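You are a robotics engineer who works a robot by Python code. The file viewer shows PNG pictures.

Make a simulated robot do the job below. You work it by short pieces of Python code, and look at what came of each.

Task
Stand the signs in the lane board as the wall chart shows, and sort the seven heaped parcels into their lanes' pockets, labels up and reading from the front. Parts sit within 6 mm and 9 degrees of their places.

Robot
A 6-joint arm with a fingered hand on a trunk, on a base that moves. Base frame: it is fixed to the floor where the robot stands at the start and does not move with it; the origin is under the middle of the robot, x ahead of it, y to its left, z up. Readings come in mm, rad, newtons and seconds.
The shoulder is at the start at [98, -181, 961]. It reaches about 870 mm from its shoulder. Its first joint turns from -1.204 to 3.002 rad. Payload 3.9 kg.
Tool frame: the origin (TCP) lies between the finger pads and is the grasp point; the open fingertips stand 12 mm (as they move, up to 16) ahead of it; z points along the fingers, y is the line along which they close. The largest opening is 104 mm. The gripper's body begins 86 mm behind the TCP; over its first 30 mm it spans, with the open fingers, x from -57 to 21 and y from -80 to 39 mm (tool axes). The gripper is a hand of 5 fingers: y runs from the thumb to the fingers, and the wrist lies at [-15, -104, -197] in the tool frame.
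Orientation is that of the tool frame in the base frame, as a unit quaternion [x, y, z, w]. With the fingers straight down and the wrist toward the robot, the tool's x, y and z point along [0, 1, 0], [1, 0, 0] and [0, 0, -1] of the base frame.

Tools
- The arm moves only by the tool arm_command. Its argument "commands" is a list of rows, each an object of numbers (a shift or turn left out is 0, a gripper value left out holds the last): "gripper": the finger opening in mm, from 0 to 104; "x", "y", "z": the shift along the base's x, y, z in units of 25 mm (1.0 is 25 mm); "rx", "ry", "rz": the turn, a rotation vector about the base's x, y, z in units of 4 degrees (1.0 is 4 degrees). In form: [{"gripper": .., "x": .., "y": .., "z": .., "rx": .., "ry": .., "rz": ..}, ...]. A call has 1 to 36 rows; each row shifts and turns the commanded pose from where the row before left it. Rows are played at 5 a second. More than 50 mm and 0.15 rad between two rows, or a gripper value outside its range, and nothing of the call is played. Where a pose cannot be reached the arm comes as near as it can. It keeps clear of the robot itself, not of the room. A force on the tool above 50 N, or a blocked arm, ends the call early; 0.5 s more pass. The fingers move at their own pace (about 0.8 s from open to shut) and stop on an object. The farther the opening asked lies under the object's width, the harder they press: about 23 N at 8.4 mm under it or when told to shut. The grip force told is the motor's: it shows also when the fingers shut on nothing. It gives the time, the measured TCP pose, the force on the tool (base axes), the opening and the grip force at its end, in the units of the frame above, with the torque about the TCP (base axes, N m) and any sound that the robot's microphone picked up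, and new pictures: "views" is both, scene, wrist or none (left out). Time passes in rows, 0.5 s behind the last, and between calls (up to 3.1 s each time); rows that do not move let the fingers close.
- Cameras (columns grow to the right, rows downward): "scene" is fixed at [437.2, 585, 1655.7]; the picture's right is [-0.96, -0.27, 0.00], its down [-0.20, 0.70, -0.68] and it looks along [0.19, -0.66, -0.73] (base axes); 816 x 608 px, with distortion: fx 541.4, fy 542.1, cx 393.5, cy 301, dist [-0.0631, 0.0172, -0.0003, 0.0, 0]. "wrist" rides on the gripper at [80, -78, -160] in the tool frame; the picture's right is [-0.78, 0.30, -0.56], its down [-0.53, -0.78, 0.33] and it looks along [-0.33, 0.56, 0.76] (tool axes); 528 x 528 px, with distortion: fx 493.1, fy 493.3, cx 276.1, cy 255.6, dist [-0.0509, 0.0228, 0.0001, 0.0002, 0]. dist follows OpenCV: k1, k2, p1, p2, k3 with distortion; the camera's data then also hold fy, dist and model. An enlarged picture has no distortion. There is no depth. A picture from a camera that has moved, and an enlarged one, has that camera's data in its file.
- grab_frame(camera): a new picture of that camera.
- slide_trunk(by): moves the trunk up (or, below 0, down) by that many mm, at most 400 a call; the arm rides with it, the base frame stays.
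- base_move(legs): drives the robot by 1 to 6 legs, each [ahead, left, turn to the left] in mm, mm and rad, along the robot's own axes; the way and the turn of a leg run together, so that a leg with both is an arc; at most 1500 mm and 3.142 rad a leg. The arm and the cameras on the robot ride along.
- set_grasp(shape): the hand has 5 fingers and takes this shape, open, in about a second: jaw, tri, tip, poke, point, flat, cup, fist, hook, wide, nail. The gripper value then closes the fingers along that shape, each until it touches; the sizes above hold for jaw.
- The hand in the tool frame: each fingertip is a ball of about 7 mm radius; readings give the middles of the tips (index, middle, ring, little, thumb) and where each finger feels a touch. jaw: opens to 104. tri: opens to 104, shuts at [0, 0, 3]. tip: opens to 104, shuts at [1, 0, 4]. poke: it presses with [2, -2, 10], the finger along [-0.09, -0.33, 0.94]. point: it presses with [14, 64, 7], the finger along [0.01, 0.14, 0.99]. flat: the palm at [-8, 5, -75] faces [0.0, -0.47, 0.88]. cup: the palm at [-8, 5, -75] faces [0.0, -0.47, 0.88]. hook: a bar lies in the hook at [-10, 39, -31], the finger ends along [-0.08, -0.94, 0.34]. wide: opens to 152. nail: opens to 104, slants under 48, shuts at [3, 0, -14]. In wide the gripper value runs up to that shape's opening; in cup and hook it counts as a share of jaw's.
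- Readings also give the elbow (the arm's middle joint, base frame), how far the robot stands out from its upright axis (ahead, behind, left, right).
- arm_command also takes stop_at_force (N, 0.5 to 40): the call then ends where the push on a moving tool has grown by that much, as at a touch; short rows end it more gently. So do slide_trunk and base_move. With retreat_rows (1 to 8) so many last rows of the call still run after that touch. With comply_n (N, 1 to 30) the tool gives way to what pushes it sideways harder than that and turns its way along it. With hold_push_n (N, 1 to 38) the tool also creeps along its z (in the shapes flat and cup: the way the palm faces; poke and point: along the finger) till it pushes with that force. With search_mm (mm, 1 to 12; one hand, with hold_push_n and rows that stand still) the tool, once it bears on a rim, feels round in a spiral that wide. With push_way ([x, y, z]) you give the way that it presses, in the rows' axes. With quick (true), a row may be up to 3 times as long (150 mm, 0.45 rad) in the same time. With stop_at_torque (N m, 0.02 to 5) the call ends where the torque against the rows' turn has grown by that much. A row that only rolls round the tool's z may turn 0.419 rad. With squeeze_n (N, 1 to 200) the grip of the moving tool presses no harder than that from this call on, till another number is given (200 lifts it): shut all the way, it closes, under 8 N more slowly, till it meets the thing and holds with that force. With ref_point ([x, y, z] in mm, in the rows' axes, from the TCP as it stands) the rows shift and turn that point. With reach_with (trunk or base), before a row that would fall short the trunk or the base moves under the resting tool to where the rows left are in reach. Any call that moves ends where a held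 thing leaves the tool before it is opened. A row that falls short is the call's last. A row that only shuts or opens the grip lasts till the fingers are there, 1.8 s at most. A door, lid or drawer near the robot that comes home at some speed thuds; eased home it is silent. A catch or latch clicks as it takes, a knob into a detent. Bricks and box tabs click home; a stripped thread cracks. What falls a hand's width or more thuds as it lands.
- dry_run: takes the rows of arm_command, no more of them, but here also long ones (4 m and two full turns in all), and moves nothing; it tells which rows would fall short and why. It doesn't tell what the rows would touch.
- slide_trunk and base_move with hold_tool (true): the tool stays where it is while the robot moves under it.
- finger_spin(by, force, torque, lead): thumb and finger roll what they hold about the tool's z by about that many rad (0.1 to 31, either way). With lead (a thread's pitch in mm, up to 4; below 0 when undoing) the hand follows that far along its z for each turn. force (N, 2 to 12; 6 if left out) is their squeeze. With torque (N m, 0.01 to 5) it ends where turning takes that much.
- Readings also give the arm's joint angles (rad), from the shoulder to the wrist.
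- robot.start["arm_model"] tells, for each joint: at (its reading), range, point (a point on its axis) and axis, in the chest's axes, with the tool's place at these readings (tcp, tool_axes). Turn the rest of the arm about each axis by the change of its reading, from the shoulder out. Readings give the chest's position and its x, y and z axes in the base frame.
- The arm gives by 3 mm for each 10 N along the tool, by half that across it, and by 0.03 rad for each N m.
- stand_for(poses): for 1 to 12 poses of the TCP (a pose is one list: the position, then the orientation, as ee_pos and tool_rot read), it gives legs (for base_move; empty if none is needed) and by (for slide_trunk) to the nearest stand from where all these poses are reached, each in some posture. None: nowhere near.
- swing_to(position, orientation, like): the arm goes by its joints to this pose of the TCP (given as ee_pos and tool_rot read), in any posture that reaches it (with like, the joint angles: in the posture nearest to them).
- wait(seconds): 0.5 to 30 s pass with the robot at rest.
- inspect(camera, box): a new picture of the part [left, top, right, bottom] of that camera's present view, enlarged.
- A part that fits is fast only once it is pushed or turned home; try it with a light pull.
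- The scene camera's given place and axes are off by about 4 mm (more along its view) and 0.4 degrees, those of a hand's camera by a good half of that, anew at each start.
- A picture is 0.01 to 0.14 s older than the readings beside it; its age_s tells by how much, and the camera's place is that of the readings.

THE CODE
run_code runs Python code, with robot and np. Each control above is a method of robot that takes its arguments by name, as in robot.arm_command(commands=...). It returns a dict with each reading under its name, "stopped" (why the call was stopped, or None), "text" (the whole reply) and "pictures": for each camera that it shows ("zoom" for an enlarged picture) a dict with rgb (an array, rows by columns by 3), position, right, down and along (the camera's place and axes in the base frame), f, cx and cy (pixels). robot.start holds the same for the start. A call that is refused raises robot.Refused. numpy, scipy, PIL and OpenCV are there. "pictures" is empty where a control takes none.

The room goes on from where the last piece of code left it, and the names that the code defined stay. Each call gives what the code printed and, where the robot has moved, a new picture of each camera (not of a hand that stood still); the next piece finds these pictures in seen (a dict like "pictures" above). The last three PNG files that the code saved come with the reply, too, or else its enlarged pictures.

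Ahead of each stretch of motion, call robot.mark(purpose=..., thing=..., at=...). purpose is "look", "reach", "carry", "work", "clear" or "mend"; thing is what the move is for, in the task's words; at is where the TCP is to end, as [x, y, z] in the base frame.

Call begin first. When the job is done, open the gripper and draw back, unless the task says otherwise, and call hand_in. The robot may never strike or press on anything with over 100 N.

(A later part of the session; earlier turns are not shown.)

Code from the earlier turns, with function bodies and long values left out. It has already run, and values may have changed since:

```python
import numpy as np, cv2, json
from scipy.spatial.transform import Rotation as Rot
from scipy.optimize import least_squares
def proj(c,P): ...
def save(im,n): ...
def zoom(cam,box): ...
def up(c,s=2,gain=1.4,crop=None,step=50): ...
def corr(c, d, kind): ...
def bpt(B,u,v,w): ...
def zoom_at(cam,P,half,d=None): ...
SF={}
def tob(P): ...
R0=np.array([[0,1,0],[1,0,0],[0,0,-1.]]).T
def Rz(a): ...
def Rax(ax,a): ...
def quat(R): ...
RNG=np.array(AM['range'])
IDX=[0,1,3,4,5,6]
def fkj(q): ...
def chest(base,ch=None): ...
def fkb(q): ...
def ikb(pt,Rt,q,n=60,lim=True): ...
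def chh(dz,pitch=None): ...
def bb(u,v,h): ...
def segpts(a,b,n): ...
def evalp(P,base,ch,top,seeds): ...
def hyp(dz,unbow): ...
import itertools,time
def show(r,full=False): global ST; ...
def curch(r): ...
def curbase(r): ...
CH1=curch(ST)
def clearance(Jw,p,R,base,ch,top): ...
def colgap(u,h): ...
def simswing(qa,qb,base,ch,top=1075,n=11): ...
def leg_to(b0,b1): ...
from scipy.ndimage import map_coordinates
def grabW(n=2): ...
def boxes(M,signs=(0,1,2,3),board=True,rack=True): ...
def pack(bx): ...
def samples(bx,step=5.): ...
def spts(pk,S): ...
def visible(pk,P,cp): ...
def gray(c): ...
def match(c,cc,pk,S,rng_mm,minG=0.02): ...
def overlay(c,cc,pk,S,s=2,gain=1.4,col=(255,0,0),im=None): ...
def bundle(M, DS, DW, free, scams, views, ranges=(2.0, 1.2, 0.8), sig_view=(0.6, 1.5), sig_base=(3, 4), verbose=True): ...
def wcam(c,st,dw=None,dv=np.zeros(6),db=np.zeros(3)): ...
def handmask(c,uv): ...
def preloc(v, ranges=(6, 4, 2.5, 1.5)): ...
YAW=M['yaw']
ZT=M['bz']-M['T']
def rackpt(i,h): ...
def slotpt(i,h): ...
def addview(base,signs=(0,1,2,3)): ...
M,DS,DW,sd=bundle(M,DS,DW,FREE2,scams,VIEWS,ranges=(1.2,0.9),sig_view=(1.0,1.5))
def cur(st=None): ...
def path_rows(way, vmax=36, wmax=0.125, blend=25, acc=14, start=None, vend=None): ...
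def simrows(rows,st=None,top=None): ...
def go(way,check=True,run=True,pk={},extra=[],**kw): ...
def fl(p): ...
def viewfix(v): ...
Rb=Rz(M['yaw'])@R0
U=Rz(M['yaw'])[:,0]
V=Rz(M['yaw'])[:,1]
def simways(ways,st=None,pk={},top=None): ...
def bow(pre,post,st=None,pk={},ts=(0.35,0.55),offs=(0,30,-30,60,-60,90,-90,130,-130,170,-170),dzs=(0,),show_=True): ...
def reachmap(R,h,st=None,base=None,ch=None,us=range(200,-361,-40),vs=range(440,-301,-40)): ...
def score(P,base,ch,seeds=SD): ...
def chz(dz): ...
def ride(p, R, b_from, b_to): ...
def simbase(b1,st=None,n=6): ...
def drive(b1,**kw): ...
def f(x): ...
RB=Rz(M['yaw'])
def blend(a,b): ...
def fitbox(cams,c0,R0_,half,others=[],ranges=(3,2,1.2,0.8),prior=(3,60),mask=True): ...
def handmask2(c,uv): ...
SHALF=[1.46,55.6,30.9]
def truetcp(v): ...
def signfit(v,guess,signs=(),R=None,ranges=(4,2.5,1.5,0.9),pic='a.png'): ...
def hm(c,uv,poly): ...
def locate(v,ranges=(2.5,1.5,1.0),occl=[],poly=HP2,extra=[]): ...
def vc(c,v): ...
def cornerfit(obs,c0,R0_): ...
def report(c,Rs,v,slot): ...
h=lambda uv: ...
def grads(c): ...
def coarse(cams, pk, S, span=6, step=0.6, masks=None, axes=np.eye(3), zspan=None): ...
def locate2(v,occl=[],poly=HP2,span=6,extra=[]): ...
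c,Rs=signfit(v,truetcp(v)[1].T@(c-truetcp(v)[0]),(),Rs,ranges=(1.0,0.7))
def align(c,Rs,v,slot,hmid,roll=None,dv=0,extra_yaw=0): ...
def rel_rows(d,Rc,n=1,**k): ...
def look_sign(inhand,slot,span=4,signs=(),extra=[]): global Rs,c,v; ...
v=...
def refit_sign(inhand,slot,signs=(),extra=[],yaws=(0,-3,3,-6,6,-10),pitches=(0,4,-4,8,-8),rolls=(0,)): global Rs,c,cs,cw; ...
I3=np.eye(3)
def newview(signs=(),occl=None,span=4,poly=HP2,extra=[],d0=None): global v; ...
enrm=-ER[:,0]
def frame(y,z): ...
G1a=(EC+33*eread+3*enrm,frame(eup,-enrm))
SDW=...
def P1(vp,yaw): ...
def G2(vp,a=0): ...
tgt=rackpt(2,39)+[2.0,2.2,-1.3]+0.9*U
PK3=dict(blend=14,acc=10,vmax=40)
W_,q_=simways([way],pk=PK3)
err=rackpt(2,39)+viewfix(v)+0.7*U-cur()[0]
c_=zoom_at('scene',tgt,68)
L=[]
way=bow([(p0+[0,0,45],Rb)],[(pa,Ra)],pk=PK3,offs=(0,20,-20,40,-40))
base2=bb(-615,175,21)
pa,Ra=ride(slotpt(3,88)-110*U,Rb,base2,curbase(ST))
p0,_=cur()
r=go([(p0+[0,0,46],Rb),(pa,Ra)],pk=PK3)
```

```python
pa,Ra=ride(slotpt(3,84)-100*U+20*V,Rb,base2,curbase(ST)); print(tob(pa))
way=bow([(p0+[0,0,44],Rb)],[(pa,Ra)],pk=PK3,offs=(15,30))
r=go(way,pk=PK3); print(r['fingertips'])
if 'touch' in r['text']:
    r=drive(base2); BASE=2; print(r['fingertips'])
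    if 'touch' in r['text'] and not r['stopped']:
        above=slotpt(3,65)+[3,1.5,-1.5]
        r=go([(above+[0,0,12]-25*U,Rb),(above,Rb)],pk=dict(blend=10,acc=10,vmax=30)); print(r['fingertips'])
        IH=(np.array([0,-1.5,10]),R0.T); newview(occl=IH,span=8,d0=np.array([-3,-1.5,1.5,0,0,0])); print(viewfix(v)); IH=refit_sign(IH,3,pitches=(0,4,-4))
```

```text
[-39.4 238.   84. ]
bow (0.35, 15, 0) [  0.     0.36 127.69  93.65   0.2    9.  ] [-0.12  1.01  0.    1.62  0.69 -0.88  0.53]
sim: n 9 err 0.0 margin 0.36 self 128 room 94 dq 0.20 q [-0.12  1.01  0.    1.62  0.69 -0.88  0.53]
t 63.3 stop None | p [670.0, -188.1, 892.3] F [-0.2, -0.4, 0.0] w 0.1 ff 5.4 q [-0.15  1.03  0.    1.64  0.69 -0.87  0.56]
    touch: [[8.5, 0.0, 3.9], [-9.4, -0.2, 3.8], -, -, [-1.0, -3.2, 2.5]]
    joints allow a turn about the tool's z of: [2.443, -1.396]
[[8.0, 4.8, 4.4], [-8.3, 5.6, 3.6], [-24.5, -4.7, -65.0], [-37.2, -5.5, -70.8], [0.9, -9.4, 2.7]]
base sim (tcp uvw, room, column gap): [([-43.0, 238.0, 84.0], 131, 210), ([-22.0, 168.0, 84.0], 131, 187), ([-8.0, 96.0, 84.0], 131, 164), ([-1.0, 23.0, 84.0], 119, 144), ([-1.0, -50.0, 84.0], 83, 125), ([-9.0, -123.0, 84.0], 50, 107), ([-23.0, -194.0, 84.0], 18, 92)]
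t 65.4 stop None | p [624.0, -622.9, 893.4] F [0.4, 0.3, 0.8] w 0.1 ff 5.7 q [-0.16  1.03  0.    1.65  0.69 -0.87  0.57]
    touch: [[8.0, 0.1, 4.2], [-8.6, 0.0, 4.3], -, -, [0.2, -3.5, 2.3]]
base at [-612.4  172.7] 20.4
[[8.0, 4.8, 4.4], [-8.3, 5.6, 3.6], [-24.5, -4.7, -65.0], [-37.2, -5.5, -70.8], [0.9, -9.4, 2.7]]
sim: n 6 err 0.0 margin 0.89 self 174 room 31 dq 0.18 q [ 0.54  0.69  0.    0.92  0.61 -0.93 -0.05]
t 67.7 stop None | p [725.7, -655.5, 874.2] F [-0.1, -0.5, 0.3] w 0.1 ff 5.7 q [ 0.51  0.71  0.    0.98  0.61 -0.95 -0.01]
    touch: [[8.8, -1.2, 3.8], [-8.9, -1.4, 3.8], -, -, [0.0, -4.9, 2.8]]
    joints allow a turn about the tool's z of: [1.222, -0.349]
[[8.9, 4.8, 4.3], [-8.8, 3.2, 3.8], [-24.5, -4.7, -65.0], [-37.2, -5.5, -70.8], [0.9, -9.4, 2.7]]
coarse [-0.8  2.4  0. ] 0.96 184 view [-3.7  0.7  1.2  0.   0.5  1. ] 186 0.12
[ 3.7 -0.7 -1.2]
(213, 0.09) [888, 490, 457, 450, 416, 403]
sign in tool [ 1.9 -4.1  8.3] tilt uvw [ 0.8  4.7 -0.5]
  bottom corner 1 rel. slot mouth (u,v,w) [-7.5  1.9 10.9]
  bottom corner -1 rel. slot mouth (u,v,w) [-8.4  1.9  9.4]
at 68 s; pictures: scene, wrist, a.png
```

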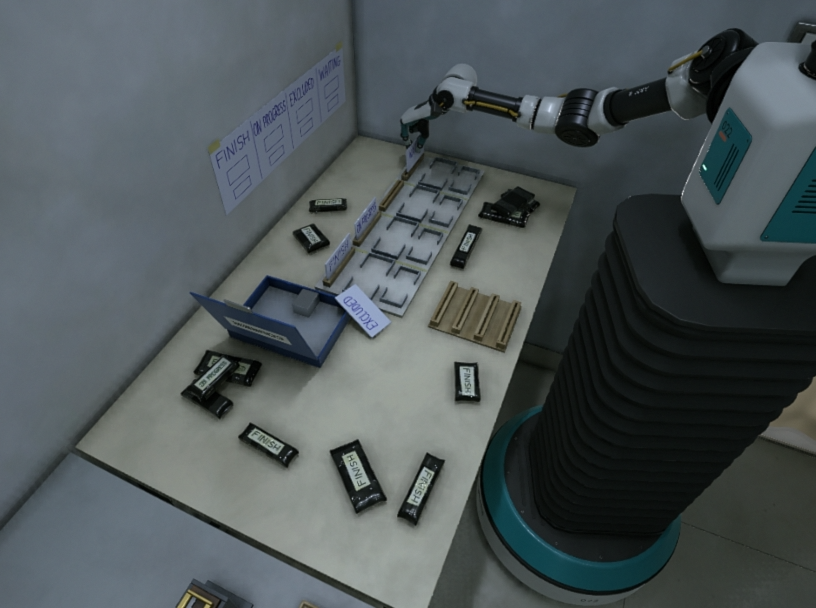

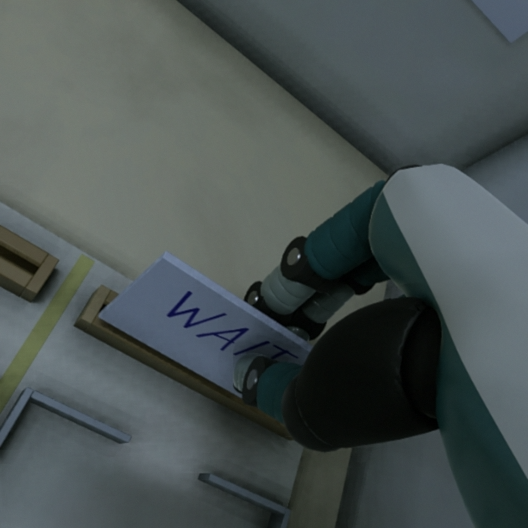

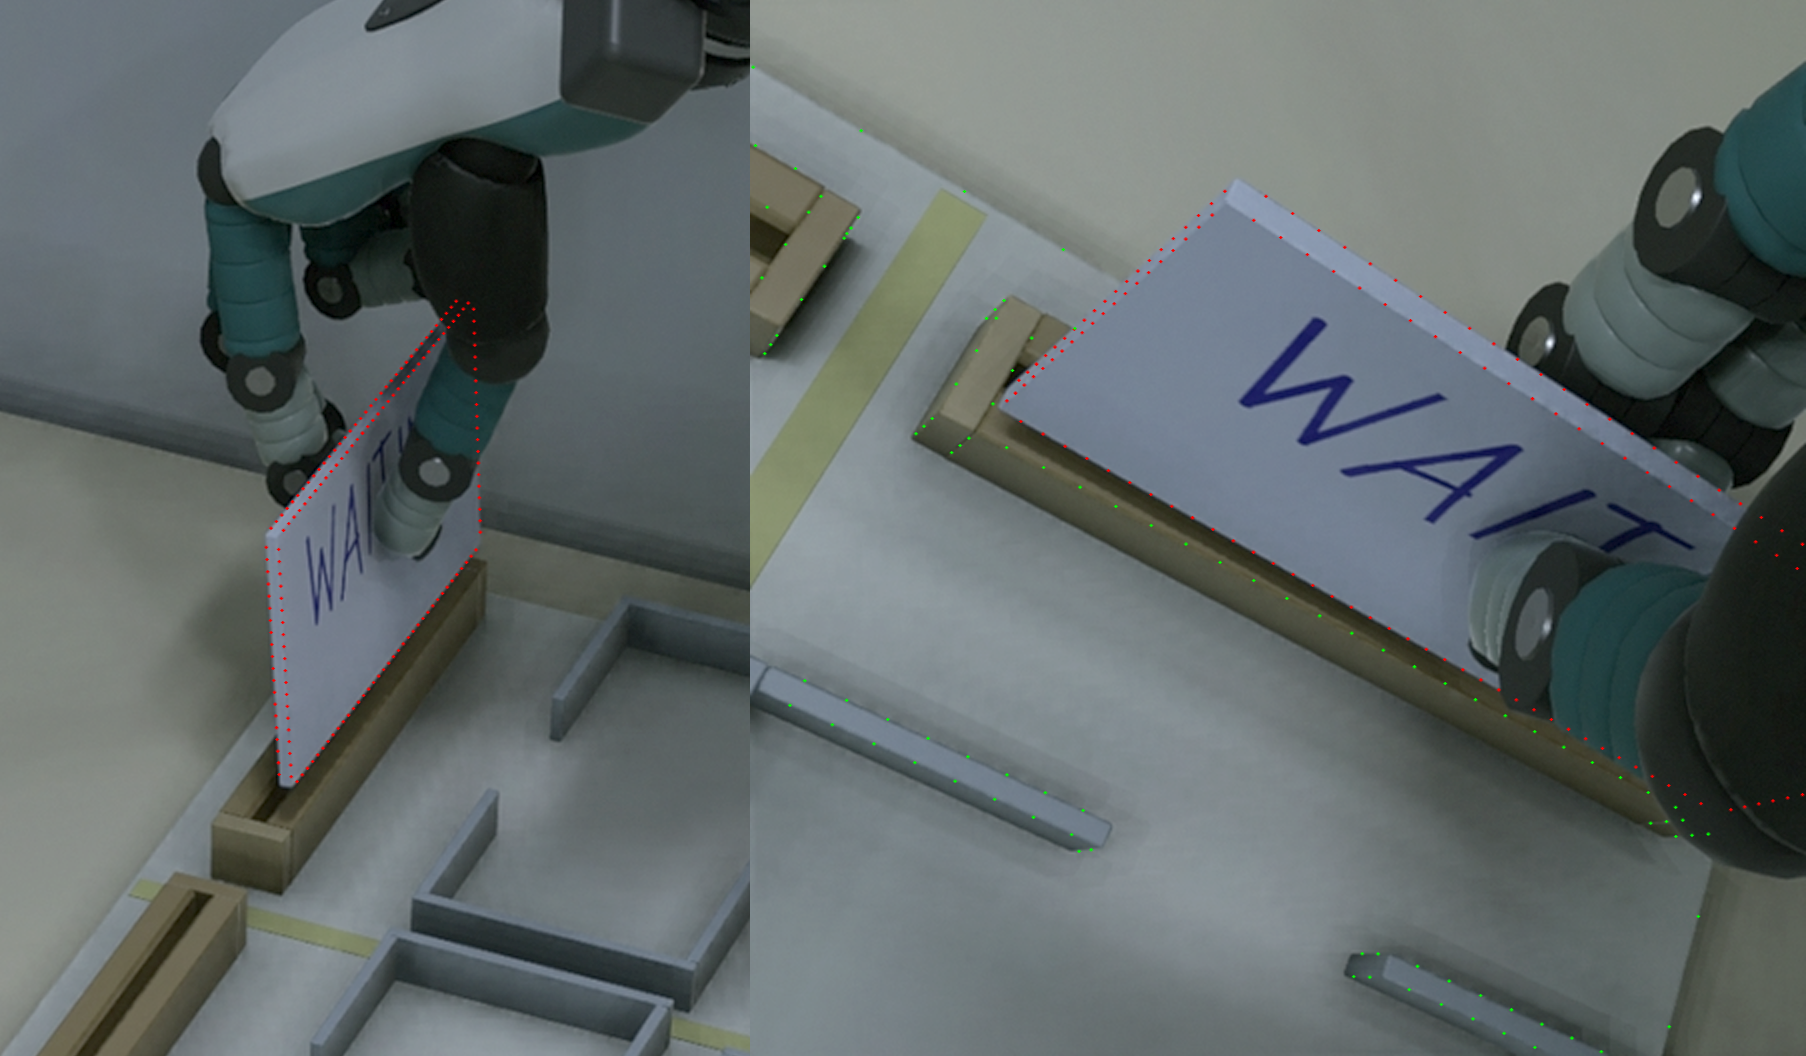

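```python
def align(c,Rs,v,slot,hmid,roll=None,pitchfix=0.7):
    p,Rt=truetcp(v); e=RB.T@Rs[:,1]; yaw=np.degrees(np.arctan2(-e[0],e[1])); rl=np.degrees(np.arcsin(e[2])); up_=RB.T@Rs[:,2]; pit=np.degrees(np.arcsin(up_[0]))
    Rc=Rax(V,-pit*pitchfix)@Rax(U,0 if roll is None else roll-rl)@Rz(-yaw); b=c+Rs@[0,0,-SHALF[2]]
    pn=slotpt(slot,M['hh']+hmid)-Rc@(b-p); return pn-p,Rc
def drive(b1,minroom=25,**kw):
    b0=curbase(ST); leg=leg_to(b0,b1); ch=curch(ST); p,R,J,_=fkb(np.array(ST['joint angles'])[None]); worst=1e9; cg=1e9
    for s in np.linspace(0,1,13):
        th=leg[2]*s; Vm=np.array([[np.sin(th),-(1-np.cos(th))],[1-np.cos(th),np.sin(th)]])/leg[2] if abs(leg[2])>1e-3 else np.eye(2)*s
        d=Rz(b0[2])[:2,:2]@Vm@leg[:2]; b=(b0[0]+d[0],b0[1]+d[1],b0[2]+np.degrees(th)); pc,Rc=chest(b,ch)
        worst=min(worst,clearance(J@Rc.T+pc,p@Rc.T+pc,Rc@R,b,ch,1075)[1][0]); cg=min(cg,colgap(tob([b[0],b[1],0])[0],b[2]-YAW))
    print('drive: room %.0f column %.0f'%(worst,cg))
    if worst<minroom or cg<22: raise RuntimeError('drive too tight')
    r=show(robot.base_move(legs=[leg],**kw)); b=curbase(r); print('base at',tob([b[0],b[1],0])[:2],round(b[2]-YAW,1)); return r
d,Rc=align(c,Rs,v,3,2.6); print(d)
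r=show(robot.arm_command(commands=rel_rows(d,Rc,2)))
newview(occl=IH,span=3); IH=refit_sign(IH,3,yaws=(0,-3,3),pitches=(0,-3,3))
```

```text
[ 5.4 -2.7 -7.3]
t 68.5 stop None | p [730.7, -656.1, 868.3] F [0.4, 0.2, -0.2] w 0.1 ff 5.8 q [ 0.48  0.71  0.    0.97  0.64 -0.87 -0.04]
    touch: [[8.6, 0.0, 4.6], [-8.9, -1.3, 3.8], -, -, [-0.1, -4.3, 2.8]]
    joints allow a turn about the tool's z of: [1.396, -0.349]
coarse [-1.5 -0.9 -0.3] 0.92 187 view [-5.3  0.1  1.5 -0.9  0.7  2.6] 183 0.14
(226, 0.11) [869, 865, 800, 536, 531, 525]
sign in tool [ 0.2 -2.7  9.6] tilt uvw [1.  1.  0.2]
  bottom corner 1 rel. slot mouth (u,v,w) [-0.8 -0.4  4.1]
  bottom corner -1 rel. slot mouth (u,v,w) [-0.4 -0.4  2.1]
at 68 s; pictures: scene, wrist, a.png
```

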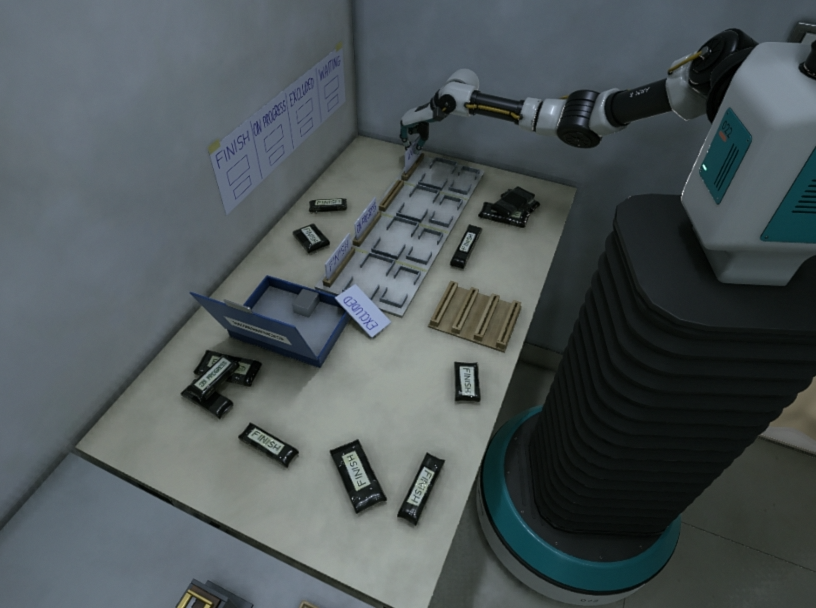

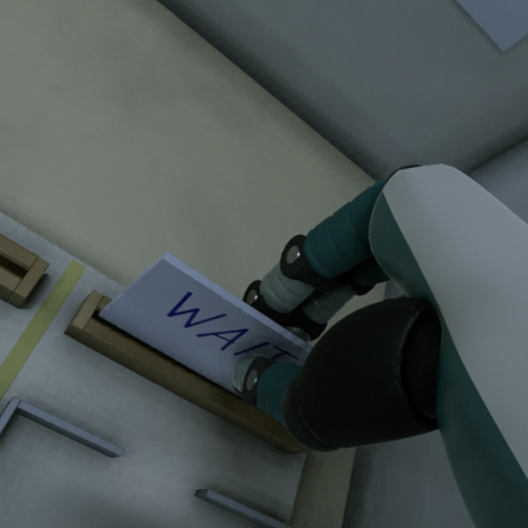

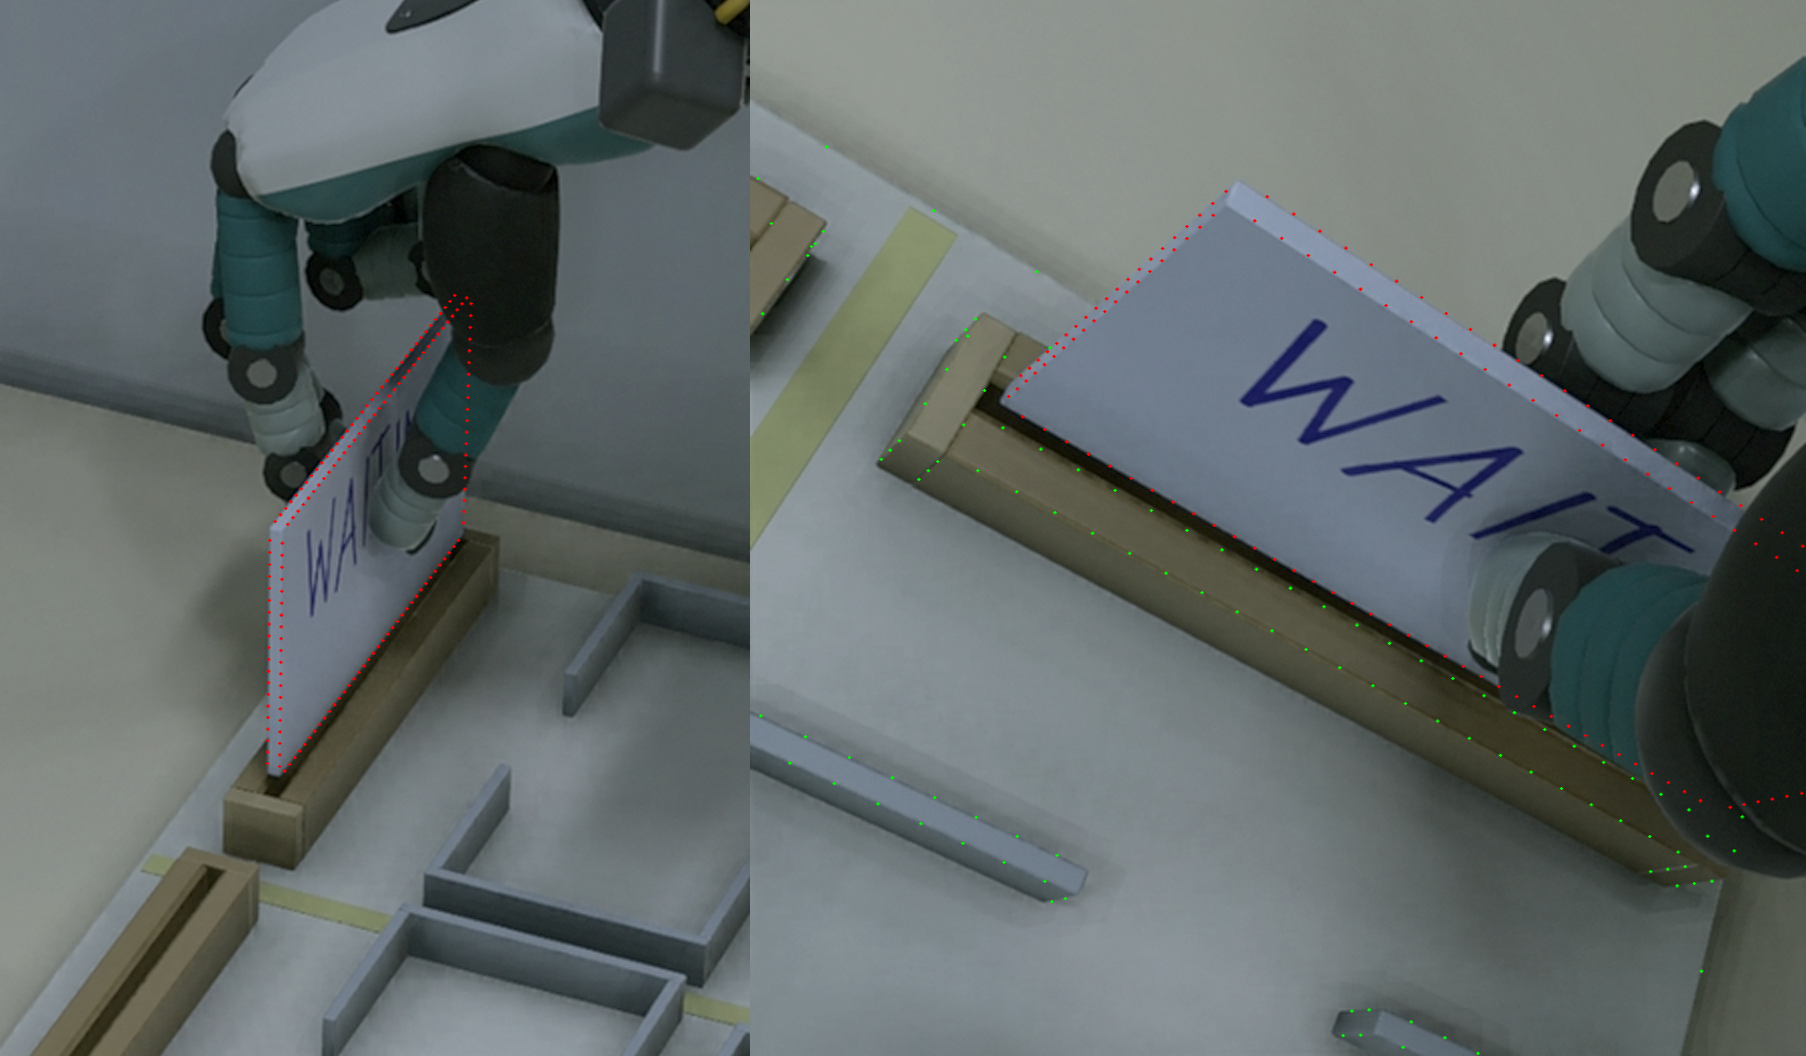

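```python
rows=rel_rows(0.6*U+0.3*V+[0,0,-1.2],I3)+[dict(z=-0.06)]*3+rel_rows([0,0,-12.3],Rax(U,-0.7),4)
z0=cur()[0][2]
r=show(robot.arm_command(commands=rows,stop_at_force=2.8)); print('sank',z0-cur()[0][2])
newview(occl=IH,span=3); IH=refit_sign(IH,3,yaws=(0,),pitches=(0,-3,3))
```

```text
t 70.4 stop None | p [731.1, -657.0, 850.5] F [-0.4, 0.0, 0.0] w 0.1 ff 5.5 q [ 0.5   0.68  0.    0.9   0.62 -0.81 -0.07]
    touch: [[8.7, -0.7, 3.9], [-8.7, -0.2, 4.6], -, -, [0.2, -3.4, 2.7]]
    joints allow a turn about the tool's z of: [1.222, -0.349]
sank 17.799999999999955
coarse [1.5 1.2 0.3] 0.9 172 view [-4.   1.4  2.1  0.7 -0.  -0.2] 176 0.12
(149, 0.11) [573, 569, 496]
sign in tool [-0.  -3.8 11.4] tilt uvw [0.4 1.6 0.3]
  bottom corner 1 rel. slot mouth (u,v,w) [ -0.4  -0.5 -15.6]
  bottom corner -1 rel. slot mouth (u,v,w) [  0.1  -0.5 -16.3]
at 70 s; pictures: scene, wrist, a.png
```

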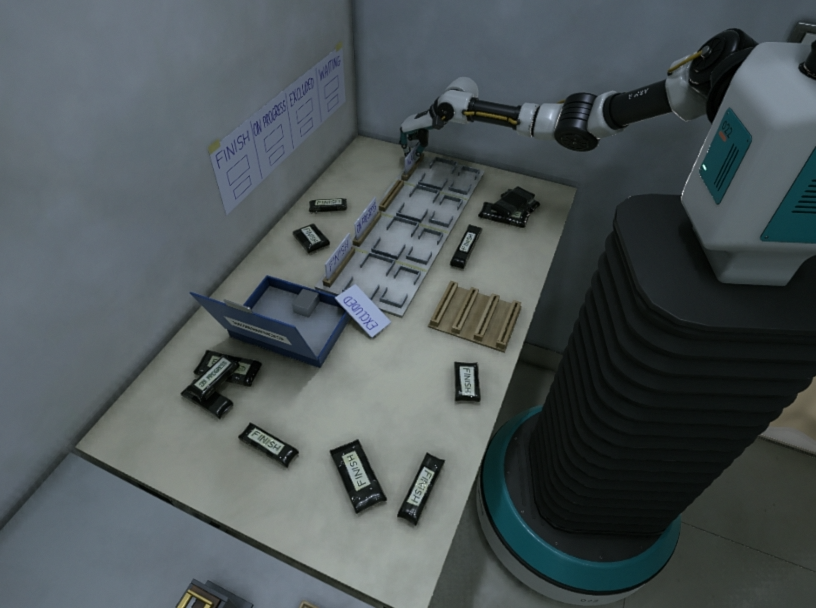

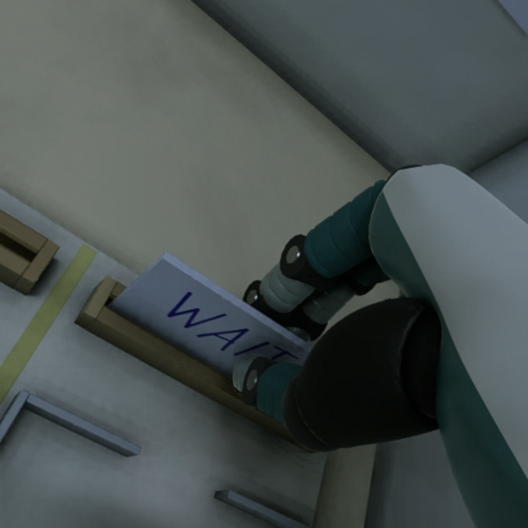

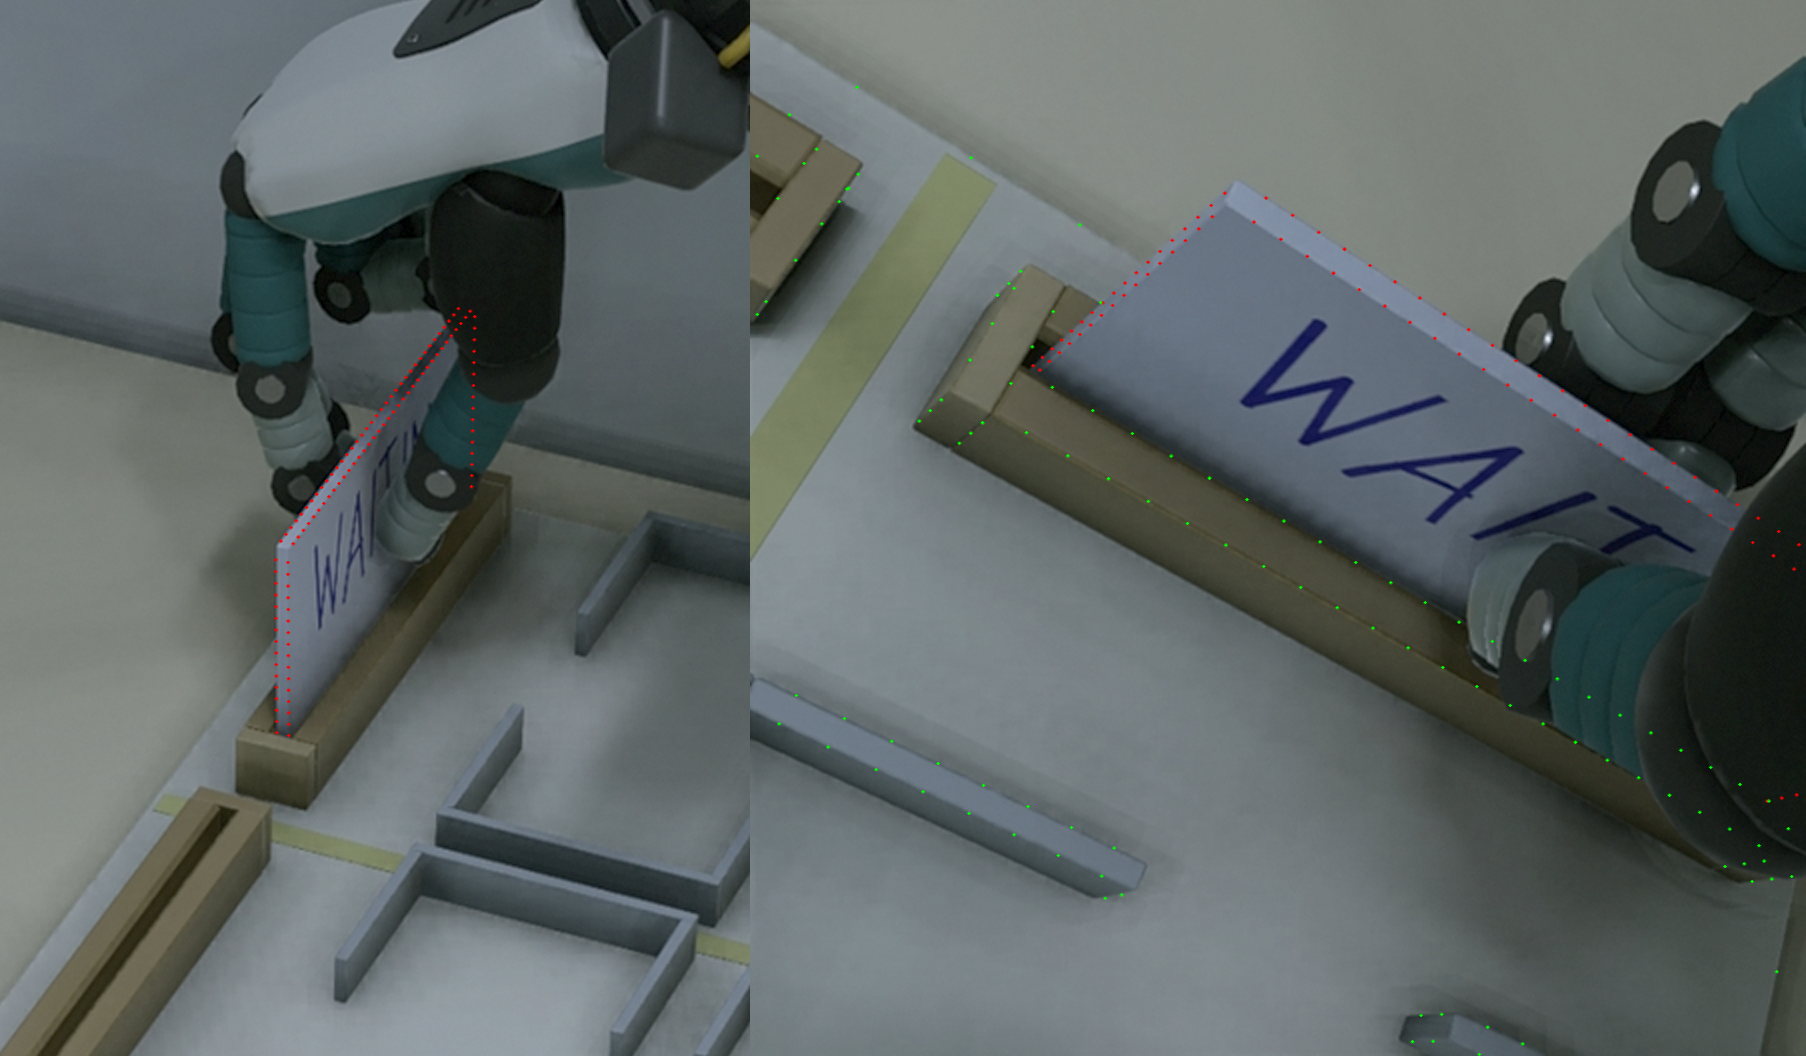

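```python
robot.mark(purpose='clear',thing='WAITING sign',at=fl(cur()[0]+[0,0,60]))
r=show(robot.arm_command(commands=[dict(gripper=18)]))
ce=zoom('scene',[480,220,616,321]); cec=corr(ce,DS,0); save(up(ce,1,1.6),'a.png')
g=gray(ce).mean(2)
for vv_ in(-40,0,40,80,120):
    us=np.arange(-362,-340,.25); uv=proj(cec,np.array([bpt(M,a,vv_,-M['T']) for a in us]))
    if uv.min()>2 and uv[:,1].max()<600: pr=map_coordinates(g,[uv[:,1],uv[:,0]],order=1); print(vv_,us[np.abs(np.gradient(pr)).argmax()])
L=[]
for u,v_,h_ in itertools.product((-750,-770,-790,-810),(220,250,280,310,340),(35,40,45,50,55)):
  for vp in(20,50,80):
    PP=[G1a,(G1a[0]+70*enrm,G1a[1]),P1(vp,180),(P1(vp,180)[0]+[0,0,50],P1(vp,180)[1]),G2(vp+33),(G2(vp+33)[0]-40*U,G2(0)[1]),(G2(vp+33)[0]+[0,0,70],G2(0)[1])]
    sc,q=score(PP,bb(u,v_,h_),CH1,SDW[[1,2,4,5,6]]); L.append((sc.min(),(u,v_,h_,vp),sc.round(),q))
L.sort(key=lambda l:-l[0])
for l in L[:6]: print('   ',l[1],l[2])
print(np.array2string(L[0][3],precision=2))
```

```text
t 71.9 stop None | p [730.3, -656.7, 849.5] F [0.2, 0.2, -0.2] w 16.5 ff 0.0 q [ 0.5   0.68  0.    0.9   0.61 -0.81 -0.07]
    mean force: [0.13, -0.14, 0.36]
    joints allow a turn about the tool's z of: [1.222, -0.349]
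-40 -352.5
0 -352.25
40 -352.25
80 -352.25
120 -352.5
    (-790, 280, 40, 50) [ 38. 119.  35.  38.  59.  51.  42.]
    (-790, 310, 40, 80) [ 47. 119.  35.  38.  59.  51.  42.]
    (-750, 280, 35, 20) [ 55. 119.  34.  34.  52.  36.  26.]
    (-750, 340, 35, 80) [ 55. 119.  34.  34.  52.  36.  26.]
    (-750, 310, 35, 50) [ 55. 119.  34.  34.  52.  36.  26.]
    (-790, 250, 40, 20) [ 21. 119.  35.  38.  59.  51.  42.]
[[ 0.74  0.49  0.    0.69  0.96 -0.81 -1.35]
 [ 0.51  0.56  0.    1.21  0.85 -0.97 -0.98]
 [-0.25  0.99  0.    1.65  1.42 -1.83 -2.36]
 [-0.38  1.26  0.    1.78  1.68 -1.67 -2.28]
 [-0.82  0.31  0.    1.77 -1.06 -0.61 -1.34]
 [-0.9   0.24  0.    1.79 -1.2  -0.6  -1.26]
 [-0.94  0.4   0.    2.06 -0.87 -0.77 -1.5 ]]
at 72 s; pictures: scene, wrist, a.png
```

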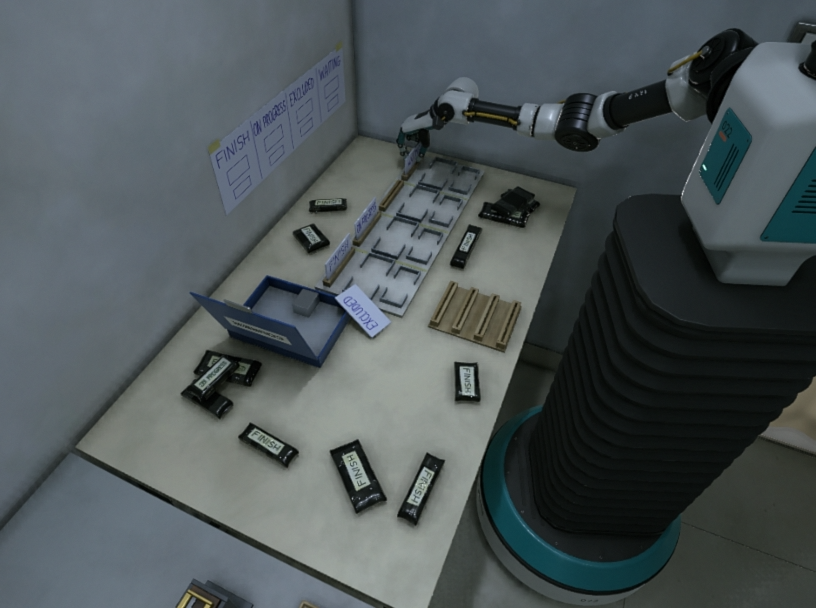

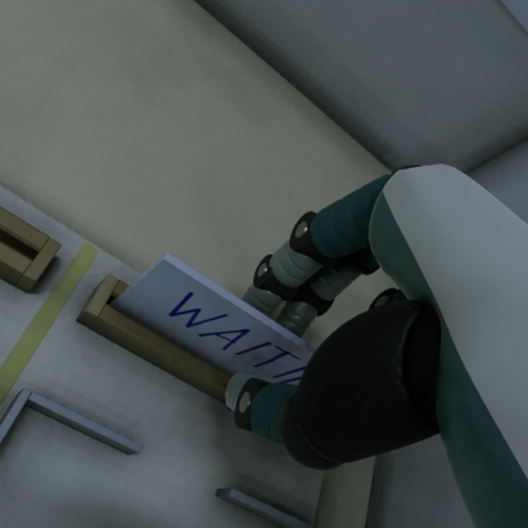

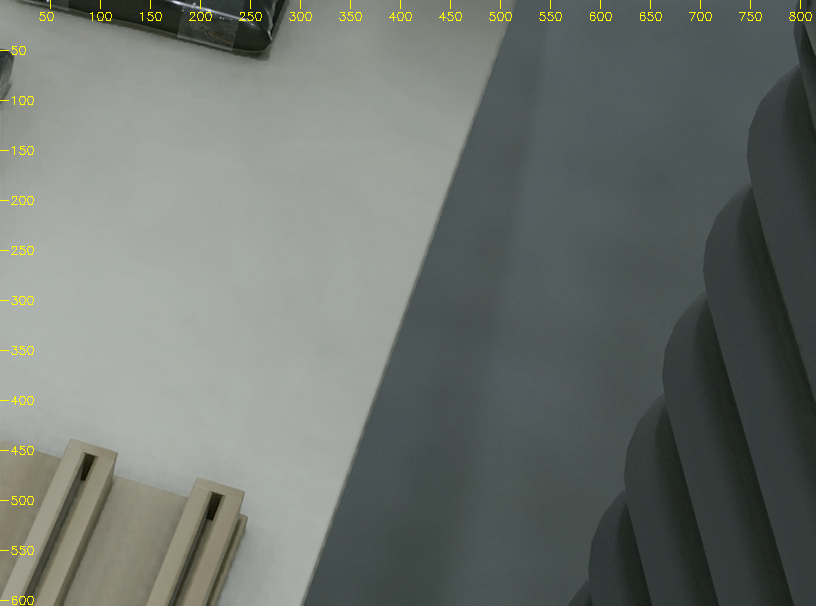

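```python
UE=-352.3
def fake(base,p,R,seeds=SDW,ch=None,q=None):
    ch=ch or CH1
    if q is None: q=score([(p,R)],base,ch,seeds)[1][0]
    pc,Rc=chest(base,ch)
    return {'ee_pos':list(p),'tool_rot':list(quat(R)),'joint angles':list(q),'robot x, y, heading':[base[0],base[1],np.radians(base[2])],'chest position':list(pc),'chest axes':Rc.T.tolist()}
def fkw(q,st):
    pc,Rc=chest(curbase(st),curch(st)); p,R,J,_=fkb(np.atleast_2d(q)); return p@Rc.T+pc,Rc@R
def jway(qa,qb,st,n=6,g=None):
    p,R=fkw(qa+(qb-qa)*np.linspace(0,1,n+1)[1:-1,None],st); return [(a,b,g) for a,b in zip(p,R)]
def iksol(p,R,st,q0):
    pc,Rc=chest(curbase(st),curch(st)); q,e,J=ikb(((np.array(p)-pc)@Rc)[None],(Rc.T@R)[None],np.array(q0,float)[None],n=80)
    if e[0]>1: print('IK err',e[0])
    return q[0]
for u,v_,h_,vp in[(-780,280,40,75),(-780,300,38,75),(-760,290,35,60),(-780,270,42,50)]:
    bs=bb(u,v_,h_); st=fake(bs,*G1a); print((u,v_,h_,vp),np.array2string(np.array(st['joint angles']),precision=2))
    p1,R1=P1(vp,180); a=(G1a[0]+45*enrm,G1a[1]); b=(p1+[0,0,45],R1)
    way=bow([a],[b,(p1,R1)],st=st,offs=(0,30,-30,60,-60,90,-90),dzs=(0,-15)); W_,q_=simways([way],st)
    st2=fake(bs,p1,R1,q=q_[0]); g2,R2=G2(vp-33)
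    way2=[(p1+[0,0,35],R1),(g2-55*U+[0,0,20],R2),(g2-30*U,R2),(g2,R2)]; W_,q_=simways([way2],st2); print('  to G2',np.array2string(W_[0],precision=2),np.array2string(q_[0],precision=2))
```

```text
(-780, 280, 40, 75) [ 0.66  0.49  0.    0.82  0.93 -0.83 -1.26]
bow (0.55, 0, 0) [  0.     0.14 141.18  50.08   0.18  19.  ] [-0.23  0.94  0.    1.71  1.39 -1.87 -2.29]
  to G2 [65.76 -0.1  73.4  64.05  0.55 16.  ] [-0.93  0.43  0.    1.75 -1.14 -0.61 -1.1 ]
(-780, 300, 38, 75) [ 0.68  0.49  0.    0.78  0.95 -0.84 -1.32]
bow (0.55, 0, 0) [  0.     0.1  142.18  50.08   0.19  19.  ] [-0.2   0.92  0.    1.68  1.36 -1.9  -2.34]
  to G2 [81.67 -0.1  89.09 64.05  0.58 16.  ] [-0.94  0.49  0.    1.72 -1.16 -0.59 -1.05]
(-760, 290, 35, 60) [ 0.65  0.41  0.    0.89  0.86 -0.86 -1.25]
bow (0.35, 0, 0) [  0.     0.04 121.39  50.1    0.17  19.  ] [-0.18  0.86  0.    1.73  1.3  -1.96 -2.34]
  to G2 [70.57  0.   81.58 64.05  0.46 16.  ] [-0.94  0.47  0.    1.73 -1.21 -0.55 -1.06]
(-780, 270, 42, 50) [ 0.62  0.52  0.    0.87  0.93 -0.82 -1.21]
bow (0.35, 0, 0) [  0.     0.18 143.52  50.08   0.18  19.  ] [-0.36  1.07  0.    1.72  1.51 -1.71 -2.31]
  to G2 [149.23  -0.23  84.27  64.05   0.51  16.  ] [-0.99  0.49  0.    1.73 -1.18 -0.64 -0.96]
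at 72 s; pictures: none, as the robot has not moved
```

```python
base3=bb(-780,275,42); vp=75; st=fake(base3,*G1a); p1,R1=P1(vp,180); g2,R2=G2(vp-33)
qP=iksol(p1+[0,0,30],R1,st,[-0.23,0.94,0,1.71,1.39,-1.87,-2.29]); qG=iksol(g2-45*U+[0,0,10],R2,st,[-0.9,0.24,0,1.79,-1.2,-0.6,-1.26]); print(qP.round(2).tolist(),qG.round(2).tolist())
def pj(qa,qb,st,n=9):
    Q=qa+(qb-qa)*np.linspace(0,1,n)[:,None]; p,R,J,_=fkb(Q); pc,Rc=chest(curbase(st),curch(st)); p=p@Rc.T+pc; R=Rc@R; s,rm=clearance(J@Rc.T+pc,p,R,curbase(st),curch(st),1075)
    for i in range(n): print(tob(p[i]).round(),'z',np.array2string(RB.T@R[i][:,2],precision=2),'x',np.array2string(RB.T@R[i][:,0],precision=2),'self %.0f room %.0f'%(s[i],rm[i]))
pj(qP,qG,st)
print('upright')
qG2=iksol(g2+[0,0,70]-10*U,R2,st,qG); base4=bb(-635,200,25); pa,Ra=ride(slotpt(2,90)-100*U,Rb,base4,base3); print(tob(pa))
qU=iksol(pa,Ra,st,[0,0.6,0,1.6,0.4,-1.2,0.3]); print(qG2.round(2).tolist(),qU.round(2).tolist()); pj(qG2,qU,st)
```

```text
[-0.37, 1.16, 0.0, 1.81, 1.61, -1.69, -2.22] [-1.04, 0.35, 0.0, 1.81, -1.27, -0.65, -1.02]
[-340.   75.   33.] z [-0.  0. -1.] x [-0. -1.  0.] self 265 room 80
[-319.   36.  -13.] z [ 0.23 -0.18 -0.96] x [-0.13 -0.98  0.15] self 245 room 35
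[-302.    0.  -40.] z [ 0.44 -0.32 -0.84] x [-0.26 -0.94  0.23] self 224 room 2
[-292.  -26.  -49.] z [ 0.62 -0.41 -0.67] x [-0.35 -0.91  0.23] self 202 room -19
[-290.  -40.  -45.] z [ 0.76 -0.43 -0.49] x [-0.4  -0.9   0.18] self 178 room -30
[-300.  -39.  -32.] z [ 0.86 -0.4  -0.31] x [-0.38 -0.92  0.12] self 154 room -13
[-321.  -23.  -16.] z [ 0.94 -0.3  -0.16] x [-0.3  -0.95  0.06] self 132 room 22
[-356.    5.   -2.] z [ 0.98 -0.17 -0.05] x [-0.16 -0.99  0.02] self 109 room 66
[-405.   42.    4.] z [1. 0. 0.] x [-0. -1.  0.] self 66 room 120
upright
[-112.4  194.7   90. ]
[-1.13, 0.55, 0.0, 2.03, -1.0, -0.8, -1.15] [-0.03, 0.84, 0.0, 1.72, 0.48, -1.09, 0.63]
[-370.   42.   64.] z [1. 0. 0.] x [-0. -1.  0.] self 89 room 105
[-330.   36.   49.] z [ 0.97 -0.25 -0.04] x [-0.25 -0.93 -0.27] self 111 room 62
[-293.   37.   36.] z [ 0.88 -0.46 -0.15] x [-0.46 -0.73 -0.5 ] self 135 room 29
[-258.   46.   25.] z [ 0.74 -0.59 -0.31] x [-0.62 -0.44 -0.65] self 152 room 23
[-226.   63.   19.] z [ 0.58 -0.65 -0.49] x [-0.7  -0.08 -0.71] self 161 room 33
[-196.   88.   21.] z [ 0.41 -0.6  -0.68] x [-0.69  0.28 -0.66] self 170 room 49
[-167.  120.   33.] z [ 0.25 -0.47 -0.85] x [-0.61  0.6  -0.51] self 179 room 72
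[-139.  156.   55.] z [ 0.11 -0.26 -0.96] x [-0.47  0.83 -0.28] self 188 room 102
[-112.  195.   90.] z [-0.  0. -1.] x [-0.29  0.96 -0.  ] self 196 room 137
at 72 s; pictures: none, as the robot has not moved
```

```python
def obox(u,v,w0,w1,hu,hv,yaw=0): return (bpt(M,u,v,(w0+w1)/2),np.array([hu,hv,(w1-w0)/2]),Rz(M['yaw']+yaw))
def pbox(x,y,yaw,L,Wd,H,z0=None): return (np.array([x,y,(ZT if z0 is None else z0)+H/2]),np.array([L/2,Wd/2,H/2]),Rz(yaw))
ZT=M['bz']-M['T']
OBS={'table':obox(-26,500,-45,-M['T'],326.3,830),'board':obox(0,0,-8,13,104,288),'rack':obox(M['ru'],M['rv'],-8,12.5,82,66),'box':obox(93,391,-8,22,103,79),
'lid':(bpt(M,92,496,97),np.array([104,3,82.]),RB@Rax([1,0,0],-20.5)),'wallR':obox(0,-455,-800,900,1500,100),'wallB':obox(410,0,-800,900,100,1500),
'heapA':obox(-205,-170,-8,36,68,75),'heapB':obox(150,590,-8,34,65,65)}
for i in range(4): OBS[f'sign{i}']=obox(M['uh'],(1.5-i)*M['pitch'],0,62,5,57)
for k,x in SF.items(): OBS[k]=pbox(x[0]+2,x[1],x[2],x[3],x[4],22)
def sdf(P,skip=()):
    L=[b for k,b in OBS.items() if k not in skip]; C=np.array([b[0] for b in L]); H=np.array([b[1] for b in L]); R=np.array([b[2] for b in L])
    d=np.abs(np.einsum('bji,...bj->...bi',R,P[...,None,:]-C))-H
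    return np.linalg.norm(np.maximum(d,0),axis=-1)+np.minimum(d.max(-1),0)
def handsph(o,held=[]):
    a=o/2; S=[(9,a+7,4,7),(-9,a+7,4,7),(0,-a-8,3,8),(9,a*.8+17,-14,9),(-9,a*.8+17,-14,9),(9,a*.5+27,-40,11),(-9,a*.5+29,-40,11),(8,26,-80,13),(-12,27,-82,13),(-30,25,-82,13),(-45,20,-80,13),
       (-28,22,-45,10),(-42,15,-50,10),(0,-a*.8-22,-20,10),(0,-a*.45-32,-47,15),(0,-42,-75,18),(-18,-8,-103,38),(-15,-52,-130,42),(86,-86,-170,30)]
    return np.array(S+list(held),float)
def fullclear(Q,st,HS,skip=(),names=False):
    base=curbase(st); ch=curch(st); pc,Rc=chest(base,ch); p,R,J,_=fkb(Q); p=p@Rc.T+pc+st.get('fkerr',0); R=Rc@R; Jw=J@Rc.T+pc
    A=np.concatenate([segpts(Jw[:,1],Jw[:,3],4)[:,2:],segpts(Jw[:,3],Jw[:,5],5)[:,1:],Jw[:,6:7]],1); rad=np.r_[[60,80,60,55,55,60,45],HS[:,3]]
    P=np.concatenate([A,p[:,None]+np.einsum('nij,kj->nki',R,HS[:,:3])],1); D=sdf(P,skip)-rad[None,:,None]
    s,_=clearance(Jw,p,R,base,ch,ch[0][2]-224)
    if names:
        i=np.unravel_index(D.argmin(),D.shape); return D.min(),[k for k in OBS if k not in skip][i[2]],int(i[1])-7,int(i[0]),s.min()
    return D.min(2),s,p,R
def withfk(st):
    st=dict(st); st['fkerr']=np.array(st['ee_pos'])-fkw(np.array(st['joint angles'],float),st)[0][0]; return st
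def optpath(qa,qb,st,HS,marg=20,N=7,skip=(),init=None,wcart=1.0,verbose=True):
    t=np.linspace(0,1,N+2); Q0_=qa+(qb-qa)*t[:,None] if init is None else np.array([np.interp(t,np.linspace(0,1,len(init)),np.array(init)[:,j]) for j in range(7)]).T
    tt=np.linspace(0,1,2*N+3); Wm=np.array([np.interp(tt,t,e) for e in np.eye(N+2)]).T
    De,_,_,_=fullclear(np.array([qa,qb]),st,HS,skip); ramp=np.minimum(marg,np.minimum(De[0][None]+tt[:,None]*160,De[1][None]+(1-tt)[:,None]*160))
    def f(x):
        Q=Q0_.copy(); Q[1:-1,IDX]+=x.reshape(N,6); Qd=Wm@Q; D,s,p,R=fullclear(Qd,st,HS,skip); mg=np.minimum(Qd-RNG[:,0],RNG[:,1]-Qd)[:,IDX]
        return np.r_[np.diff(Q,axis=0)[:,IDX].ravel()*2,np.diff(Q,2,axis=0)[:,IDX].ravel()*4,np.diff(p[::2],axis=0).ravel()/80*wcart,np.maximum(0,ramp-D).ravel()/3,np.maximum(0,25-s)/6,np.maximum(0,0.14-mg).ravel()*30,np.maximum(0,Qd[:,1]-1.2)*20,np.maximum(0,Qd[:,5]+0.35)*20,np.maximum(0,0.55-Qd[:,3])*20]
    s=least_squares(f,np.zeros(N*6),max_nfev=40); Q=Q0_.copy(); Q[1:-1,IDX]+=s.x.reshape(N,6)
    D,sf,p,R=fullclear(Wm@Q,st,HS,skip)
    if verbose: print('opt cost %.1f min clear mid %.0f self %.0f'%(s.cost,D[2:-2].min(),sf.min()),'len %.0f'%np.linalg.norm(np.diff(p,axis=0),axis=1).sum(),[tob(a).round().tolist() for a in p[2:-2:3]])
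    return [(a,b) for a,b in zip(p[1:-1],R[1:-1])],Q
def checkway(way,HS,st=None,pk={},skip=()):
    st=withfk(st or ST); rows=path_rows(way,start=cur(st),**pk); p,R=cur(st); pc,Rc=chest(curbase(st),curch(st)); q=np.array(st['joint angles'],float)[None]; Q=[q[0]]; em=0
    for r_ in rows:
      for k in range(2):
        p=p+12.5*np.array([r_[k] for k in'xyz']); R=Rot.from_rotvec(np.radians(2)*np.array([r_[k] for k in('rx','ry','rz')])).as_matrix()@R
        q,e,_=ikb(((p-st['fkerr']-pc)@Rc)[None],(Rc.T@R)[None],q,n=20); Q.append(q[0]); em=max(em,e[0])
    Q=np.array(Q); o=fullclear(Q,st,HS,skip,True); print('check: rows',len(rows),'ikerr %.1f'%em,'dq %.2f'%(2*np.abs(np.diff(Q,axis=0)).max()),'margin %.2f'%np.minimum(Q-RNG[:,0],RNG[:,1]-Q)[:,IDX].min(),'min clear %.0f to %s (sphere %d, halfrow %d) self %.0f'%o); return Q
st=fake(base3,*G1a); t0=time.time()
wy,Q=optpath(qP,qG,st,handsph(40),skip=()); print(time.time()-t0)
st2=fake(base3,p1+[0,0,30],R1,q=qP); checkway(wy+[(g2-45*U+[0,0,10],R2)],handsph(40),st2)
held=[(x,0,z,3) for x in(-55,0,55) for z in(-12,50)]
wy,Q=optpath(qG2,qU,st,handsph(3,held),marg=30)
st2=fake(base3,g2+[0,0,70]-10*U,R2,q=qG2); checkway(wy+[(pa,Ra)],handsph(3,held),st2);
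```

```text
opt cost 5.7 min clear mid 20 self 62 len 123 [[-352.0, 76.0, 19.0], [-367.0, 66.0, 4.0], [-382.0, 37.0, 5.0], [-386.0, 34.0, 5.0], [-395.0, 41.0, 3.0]]
3.5275583267211914
check: rows 18 ikerr 0.0 dq 0.23 margin 0.11 min clear 19 to table (sphere 1, halfrow 9) self 63
opt cost 179.3 min clear mid -14 self 89 len 547 [[-286.0, 84.0, 75.0], [-229.0, 111.0, 103.0], [-226.0, 105.0, 39.0], [-165.0, 159.0, 151.0], [-125.0, 154.0, 111.0]]
check: rows 32 ikerr 0.0 dq 0.21 margin 0.02 min clear -20 to table (sphere 24, halfrow 36) self 89
at 72 s; pictures: none, as the robot has not moved
```

```python
for tgt_ in[(-100,260,130),(-40,300,140)]:
    pa=bpt(M,*tgt_); qU=iksol(pa,Ra,st,[0,0.6,0,1.6,0.4,-1.2,0.3])
    for dq in([0.35,0,0,0.1,0,0,0],[0.6,-0.2,0,-0.1,0,0.3,0]):
        wy,Q=optpath(qG2,qU,st,handsph(3,held),marg=25,init=[qG2,(qG2+qU)/2+dq,qU])
        checkway(wy+[(pa,Ra)],handsph(3,held),st2)
```

```text
opt cost 9.6 min clear mid 25 self 89 len 365 [[-307.0, 68.0, 75.0], [-227.0, 114.0, 95.0], [-167.0, 161.0, 113.0], [-131.0, 200.0, 115.0], [-109.0, 237.0, 122.0]]
check: rows 26 ikerr 0.0 dq 0.08 margin 0.02 min clear 26 to rack (sphere 24, halfrow 32) self 89
opt cost 10.5 min clear mid 25 self 89 len 373 [[-292.0, 93.0, 72.0], [-194.0, 165.0, 93.0], [-125.0, 220.0, 113.0], [-95.0, 245.0, 118.0], [-93.0, 258.0, 122.0]]
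check: rows 27 ikerr 0.0 dq 0.09 margin 0.02 min clear 23 to s3 (sphere 24, halfrow 20) self 89
opt cost 10.3 min clear mid 25 self 89 len 442 [[-296.0, 71.0, 72.0], [-201.0, 119.0, 90.0], [-127.0, 173.0, 111.0], [-80.0, 221.0, 118.0], [-51.0, 269.0, 129.0]]
check: rows 26 ikerr 0.0 dq 0.08 margin 0.02 min clear 24 to s3 (sphere 24, halfrow 24) self 89
opt cost 10.2 min clear mid 25 self 89 len 430 [[-309.0, 81.0, 71.0], [-226.0, 139.0, 88.0], [-156.0, 190.0, 106.0], [-99.0, 233.0, 115.0], [-58.0, 274.0, 127.0]]
check: rows 26 ikerr 0.0 dq 0.07 margin 0.02 min clear 22 to rack (sphere 24, halfrow 26) self 89
at 72 s; pictures: none, as the robot has not moved
```

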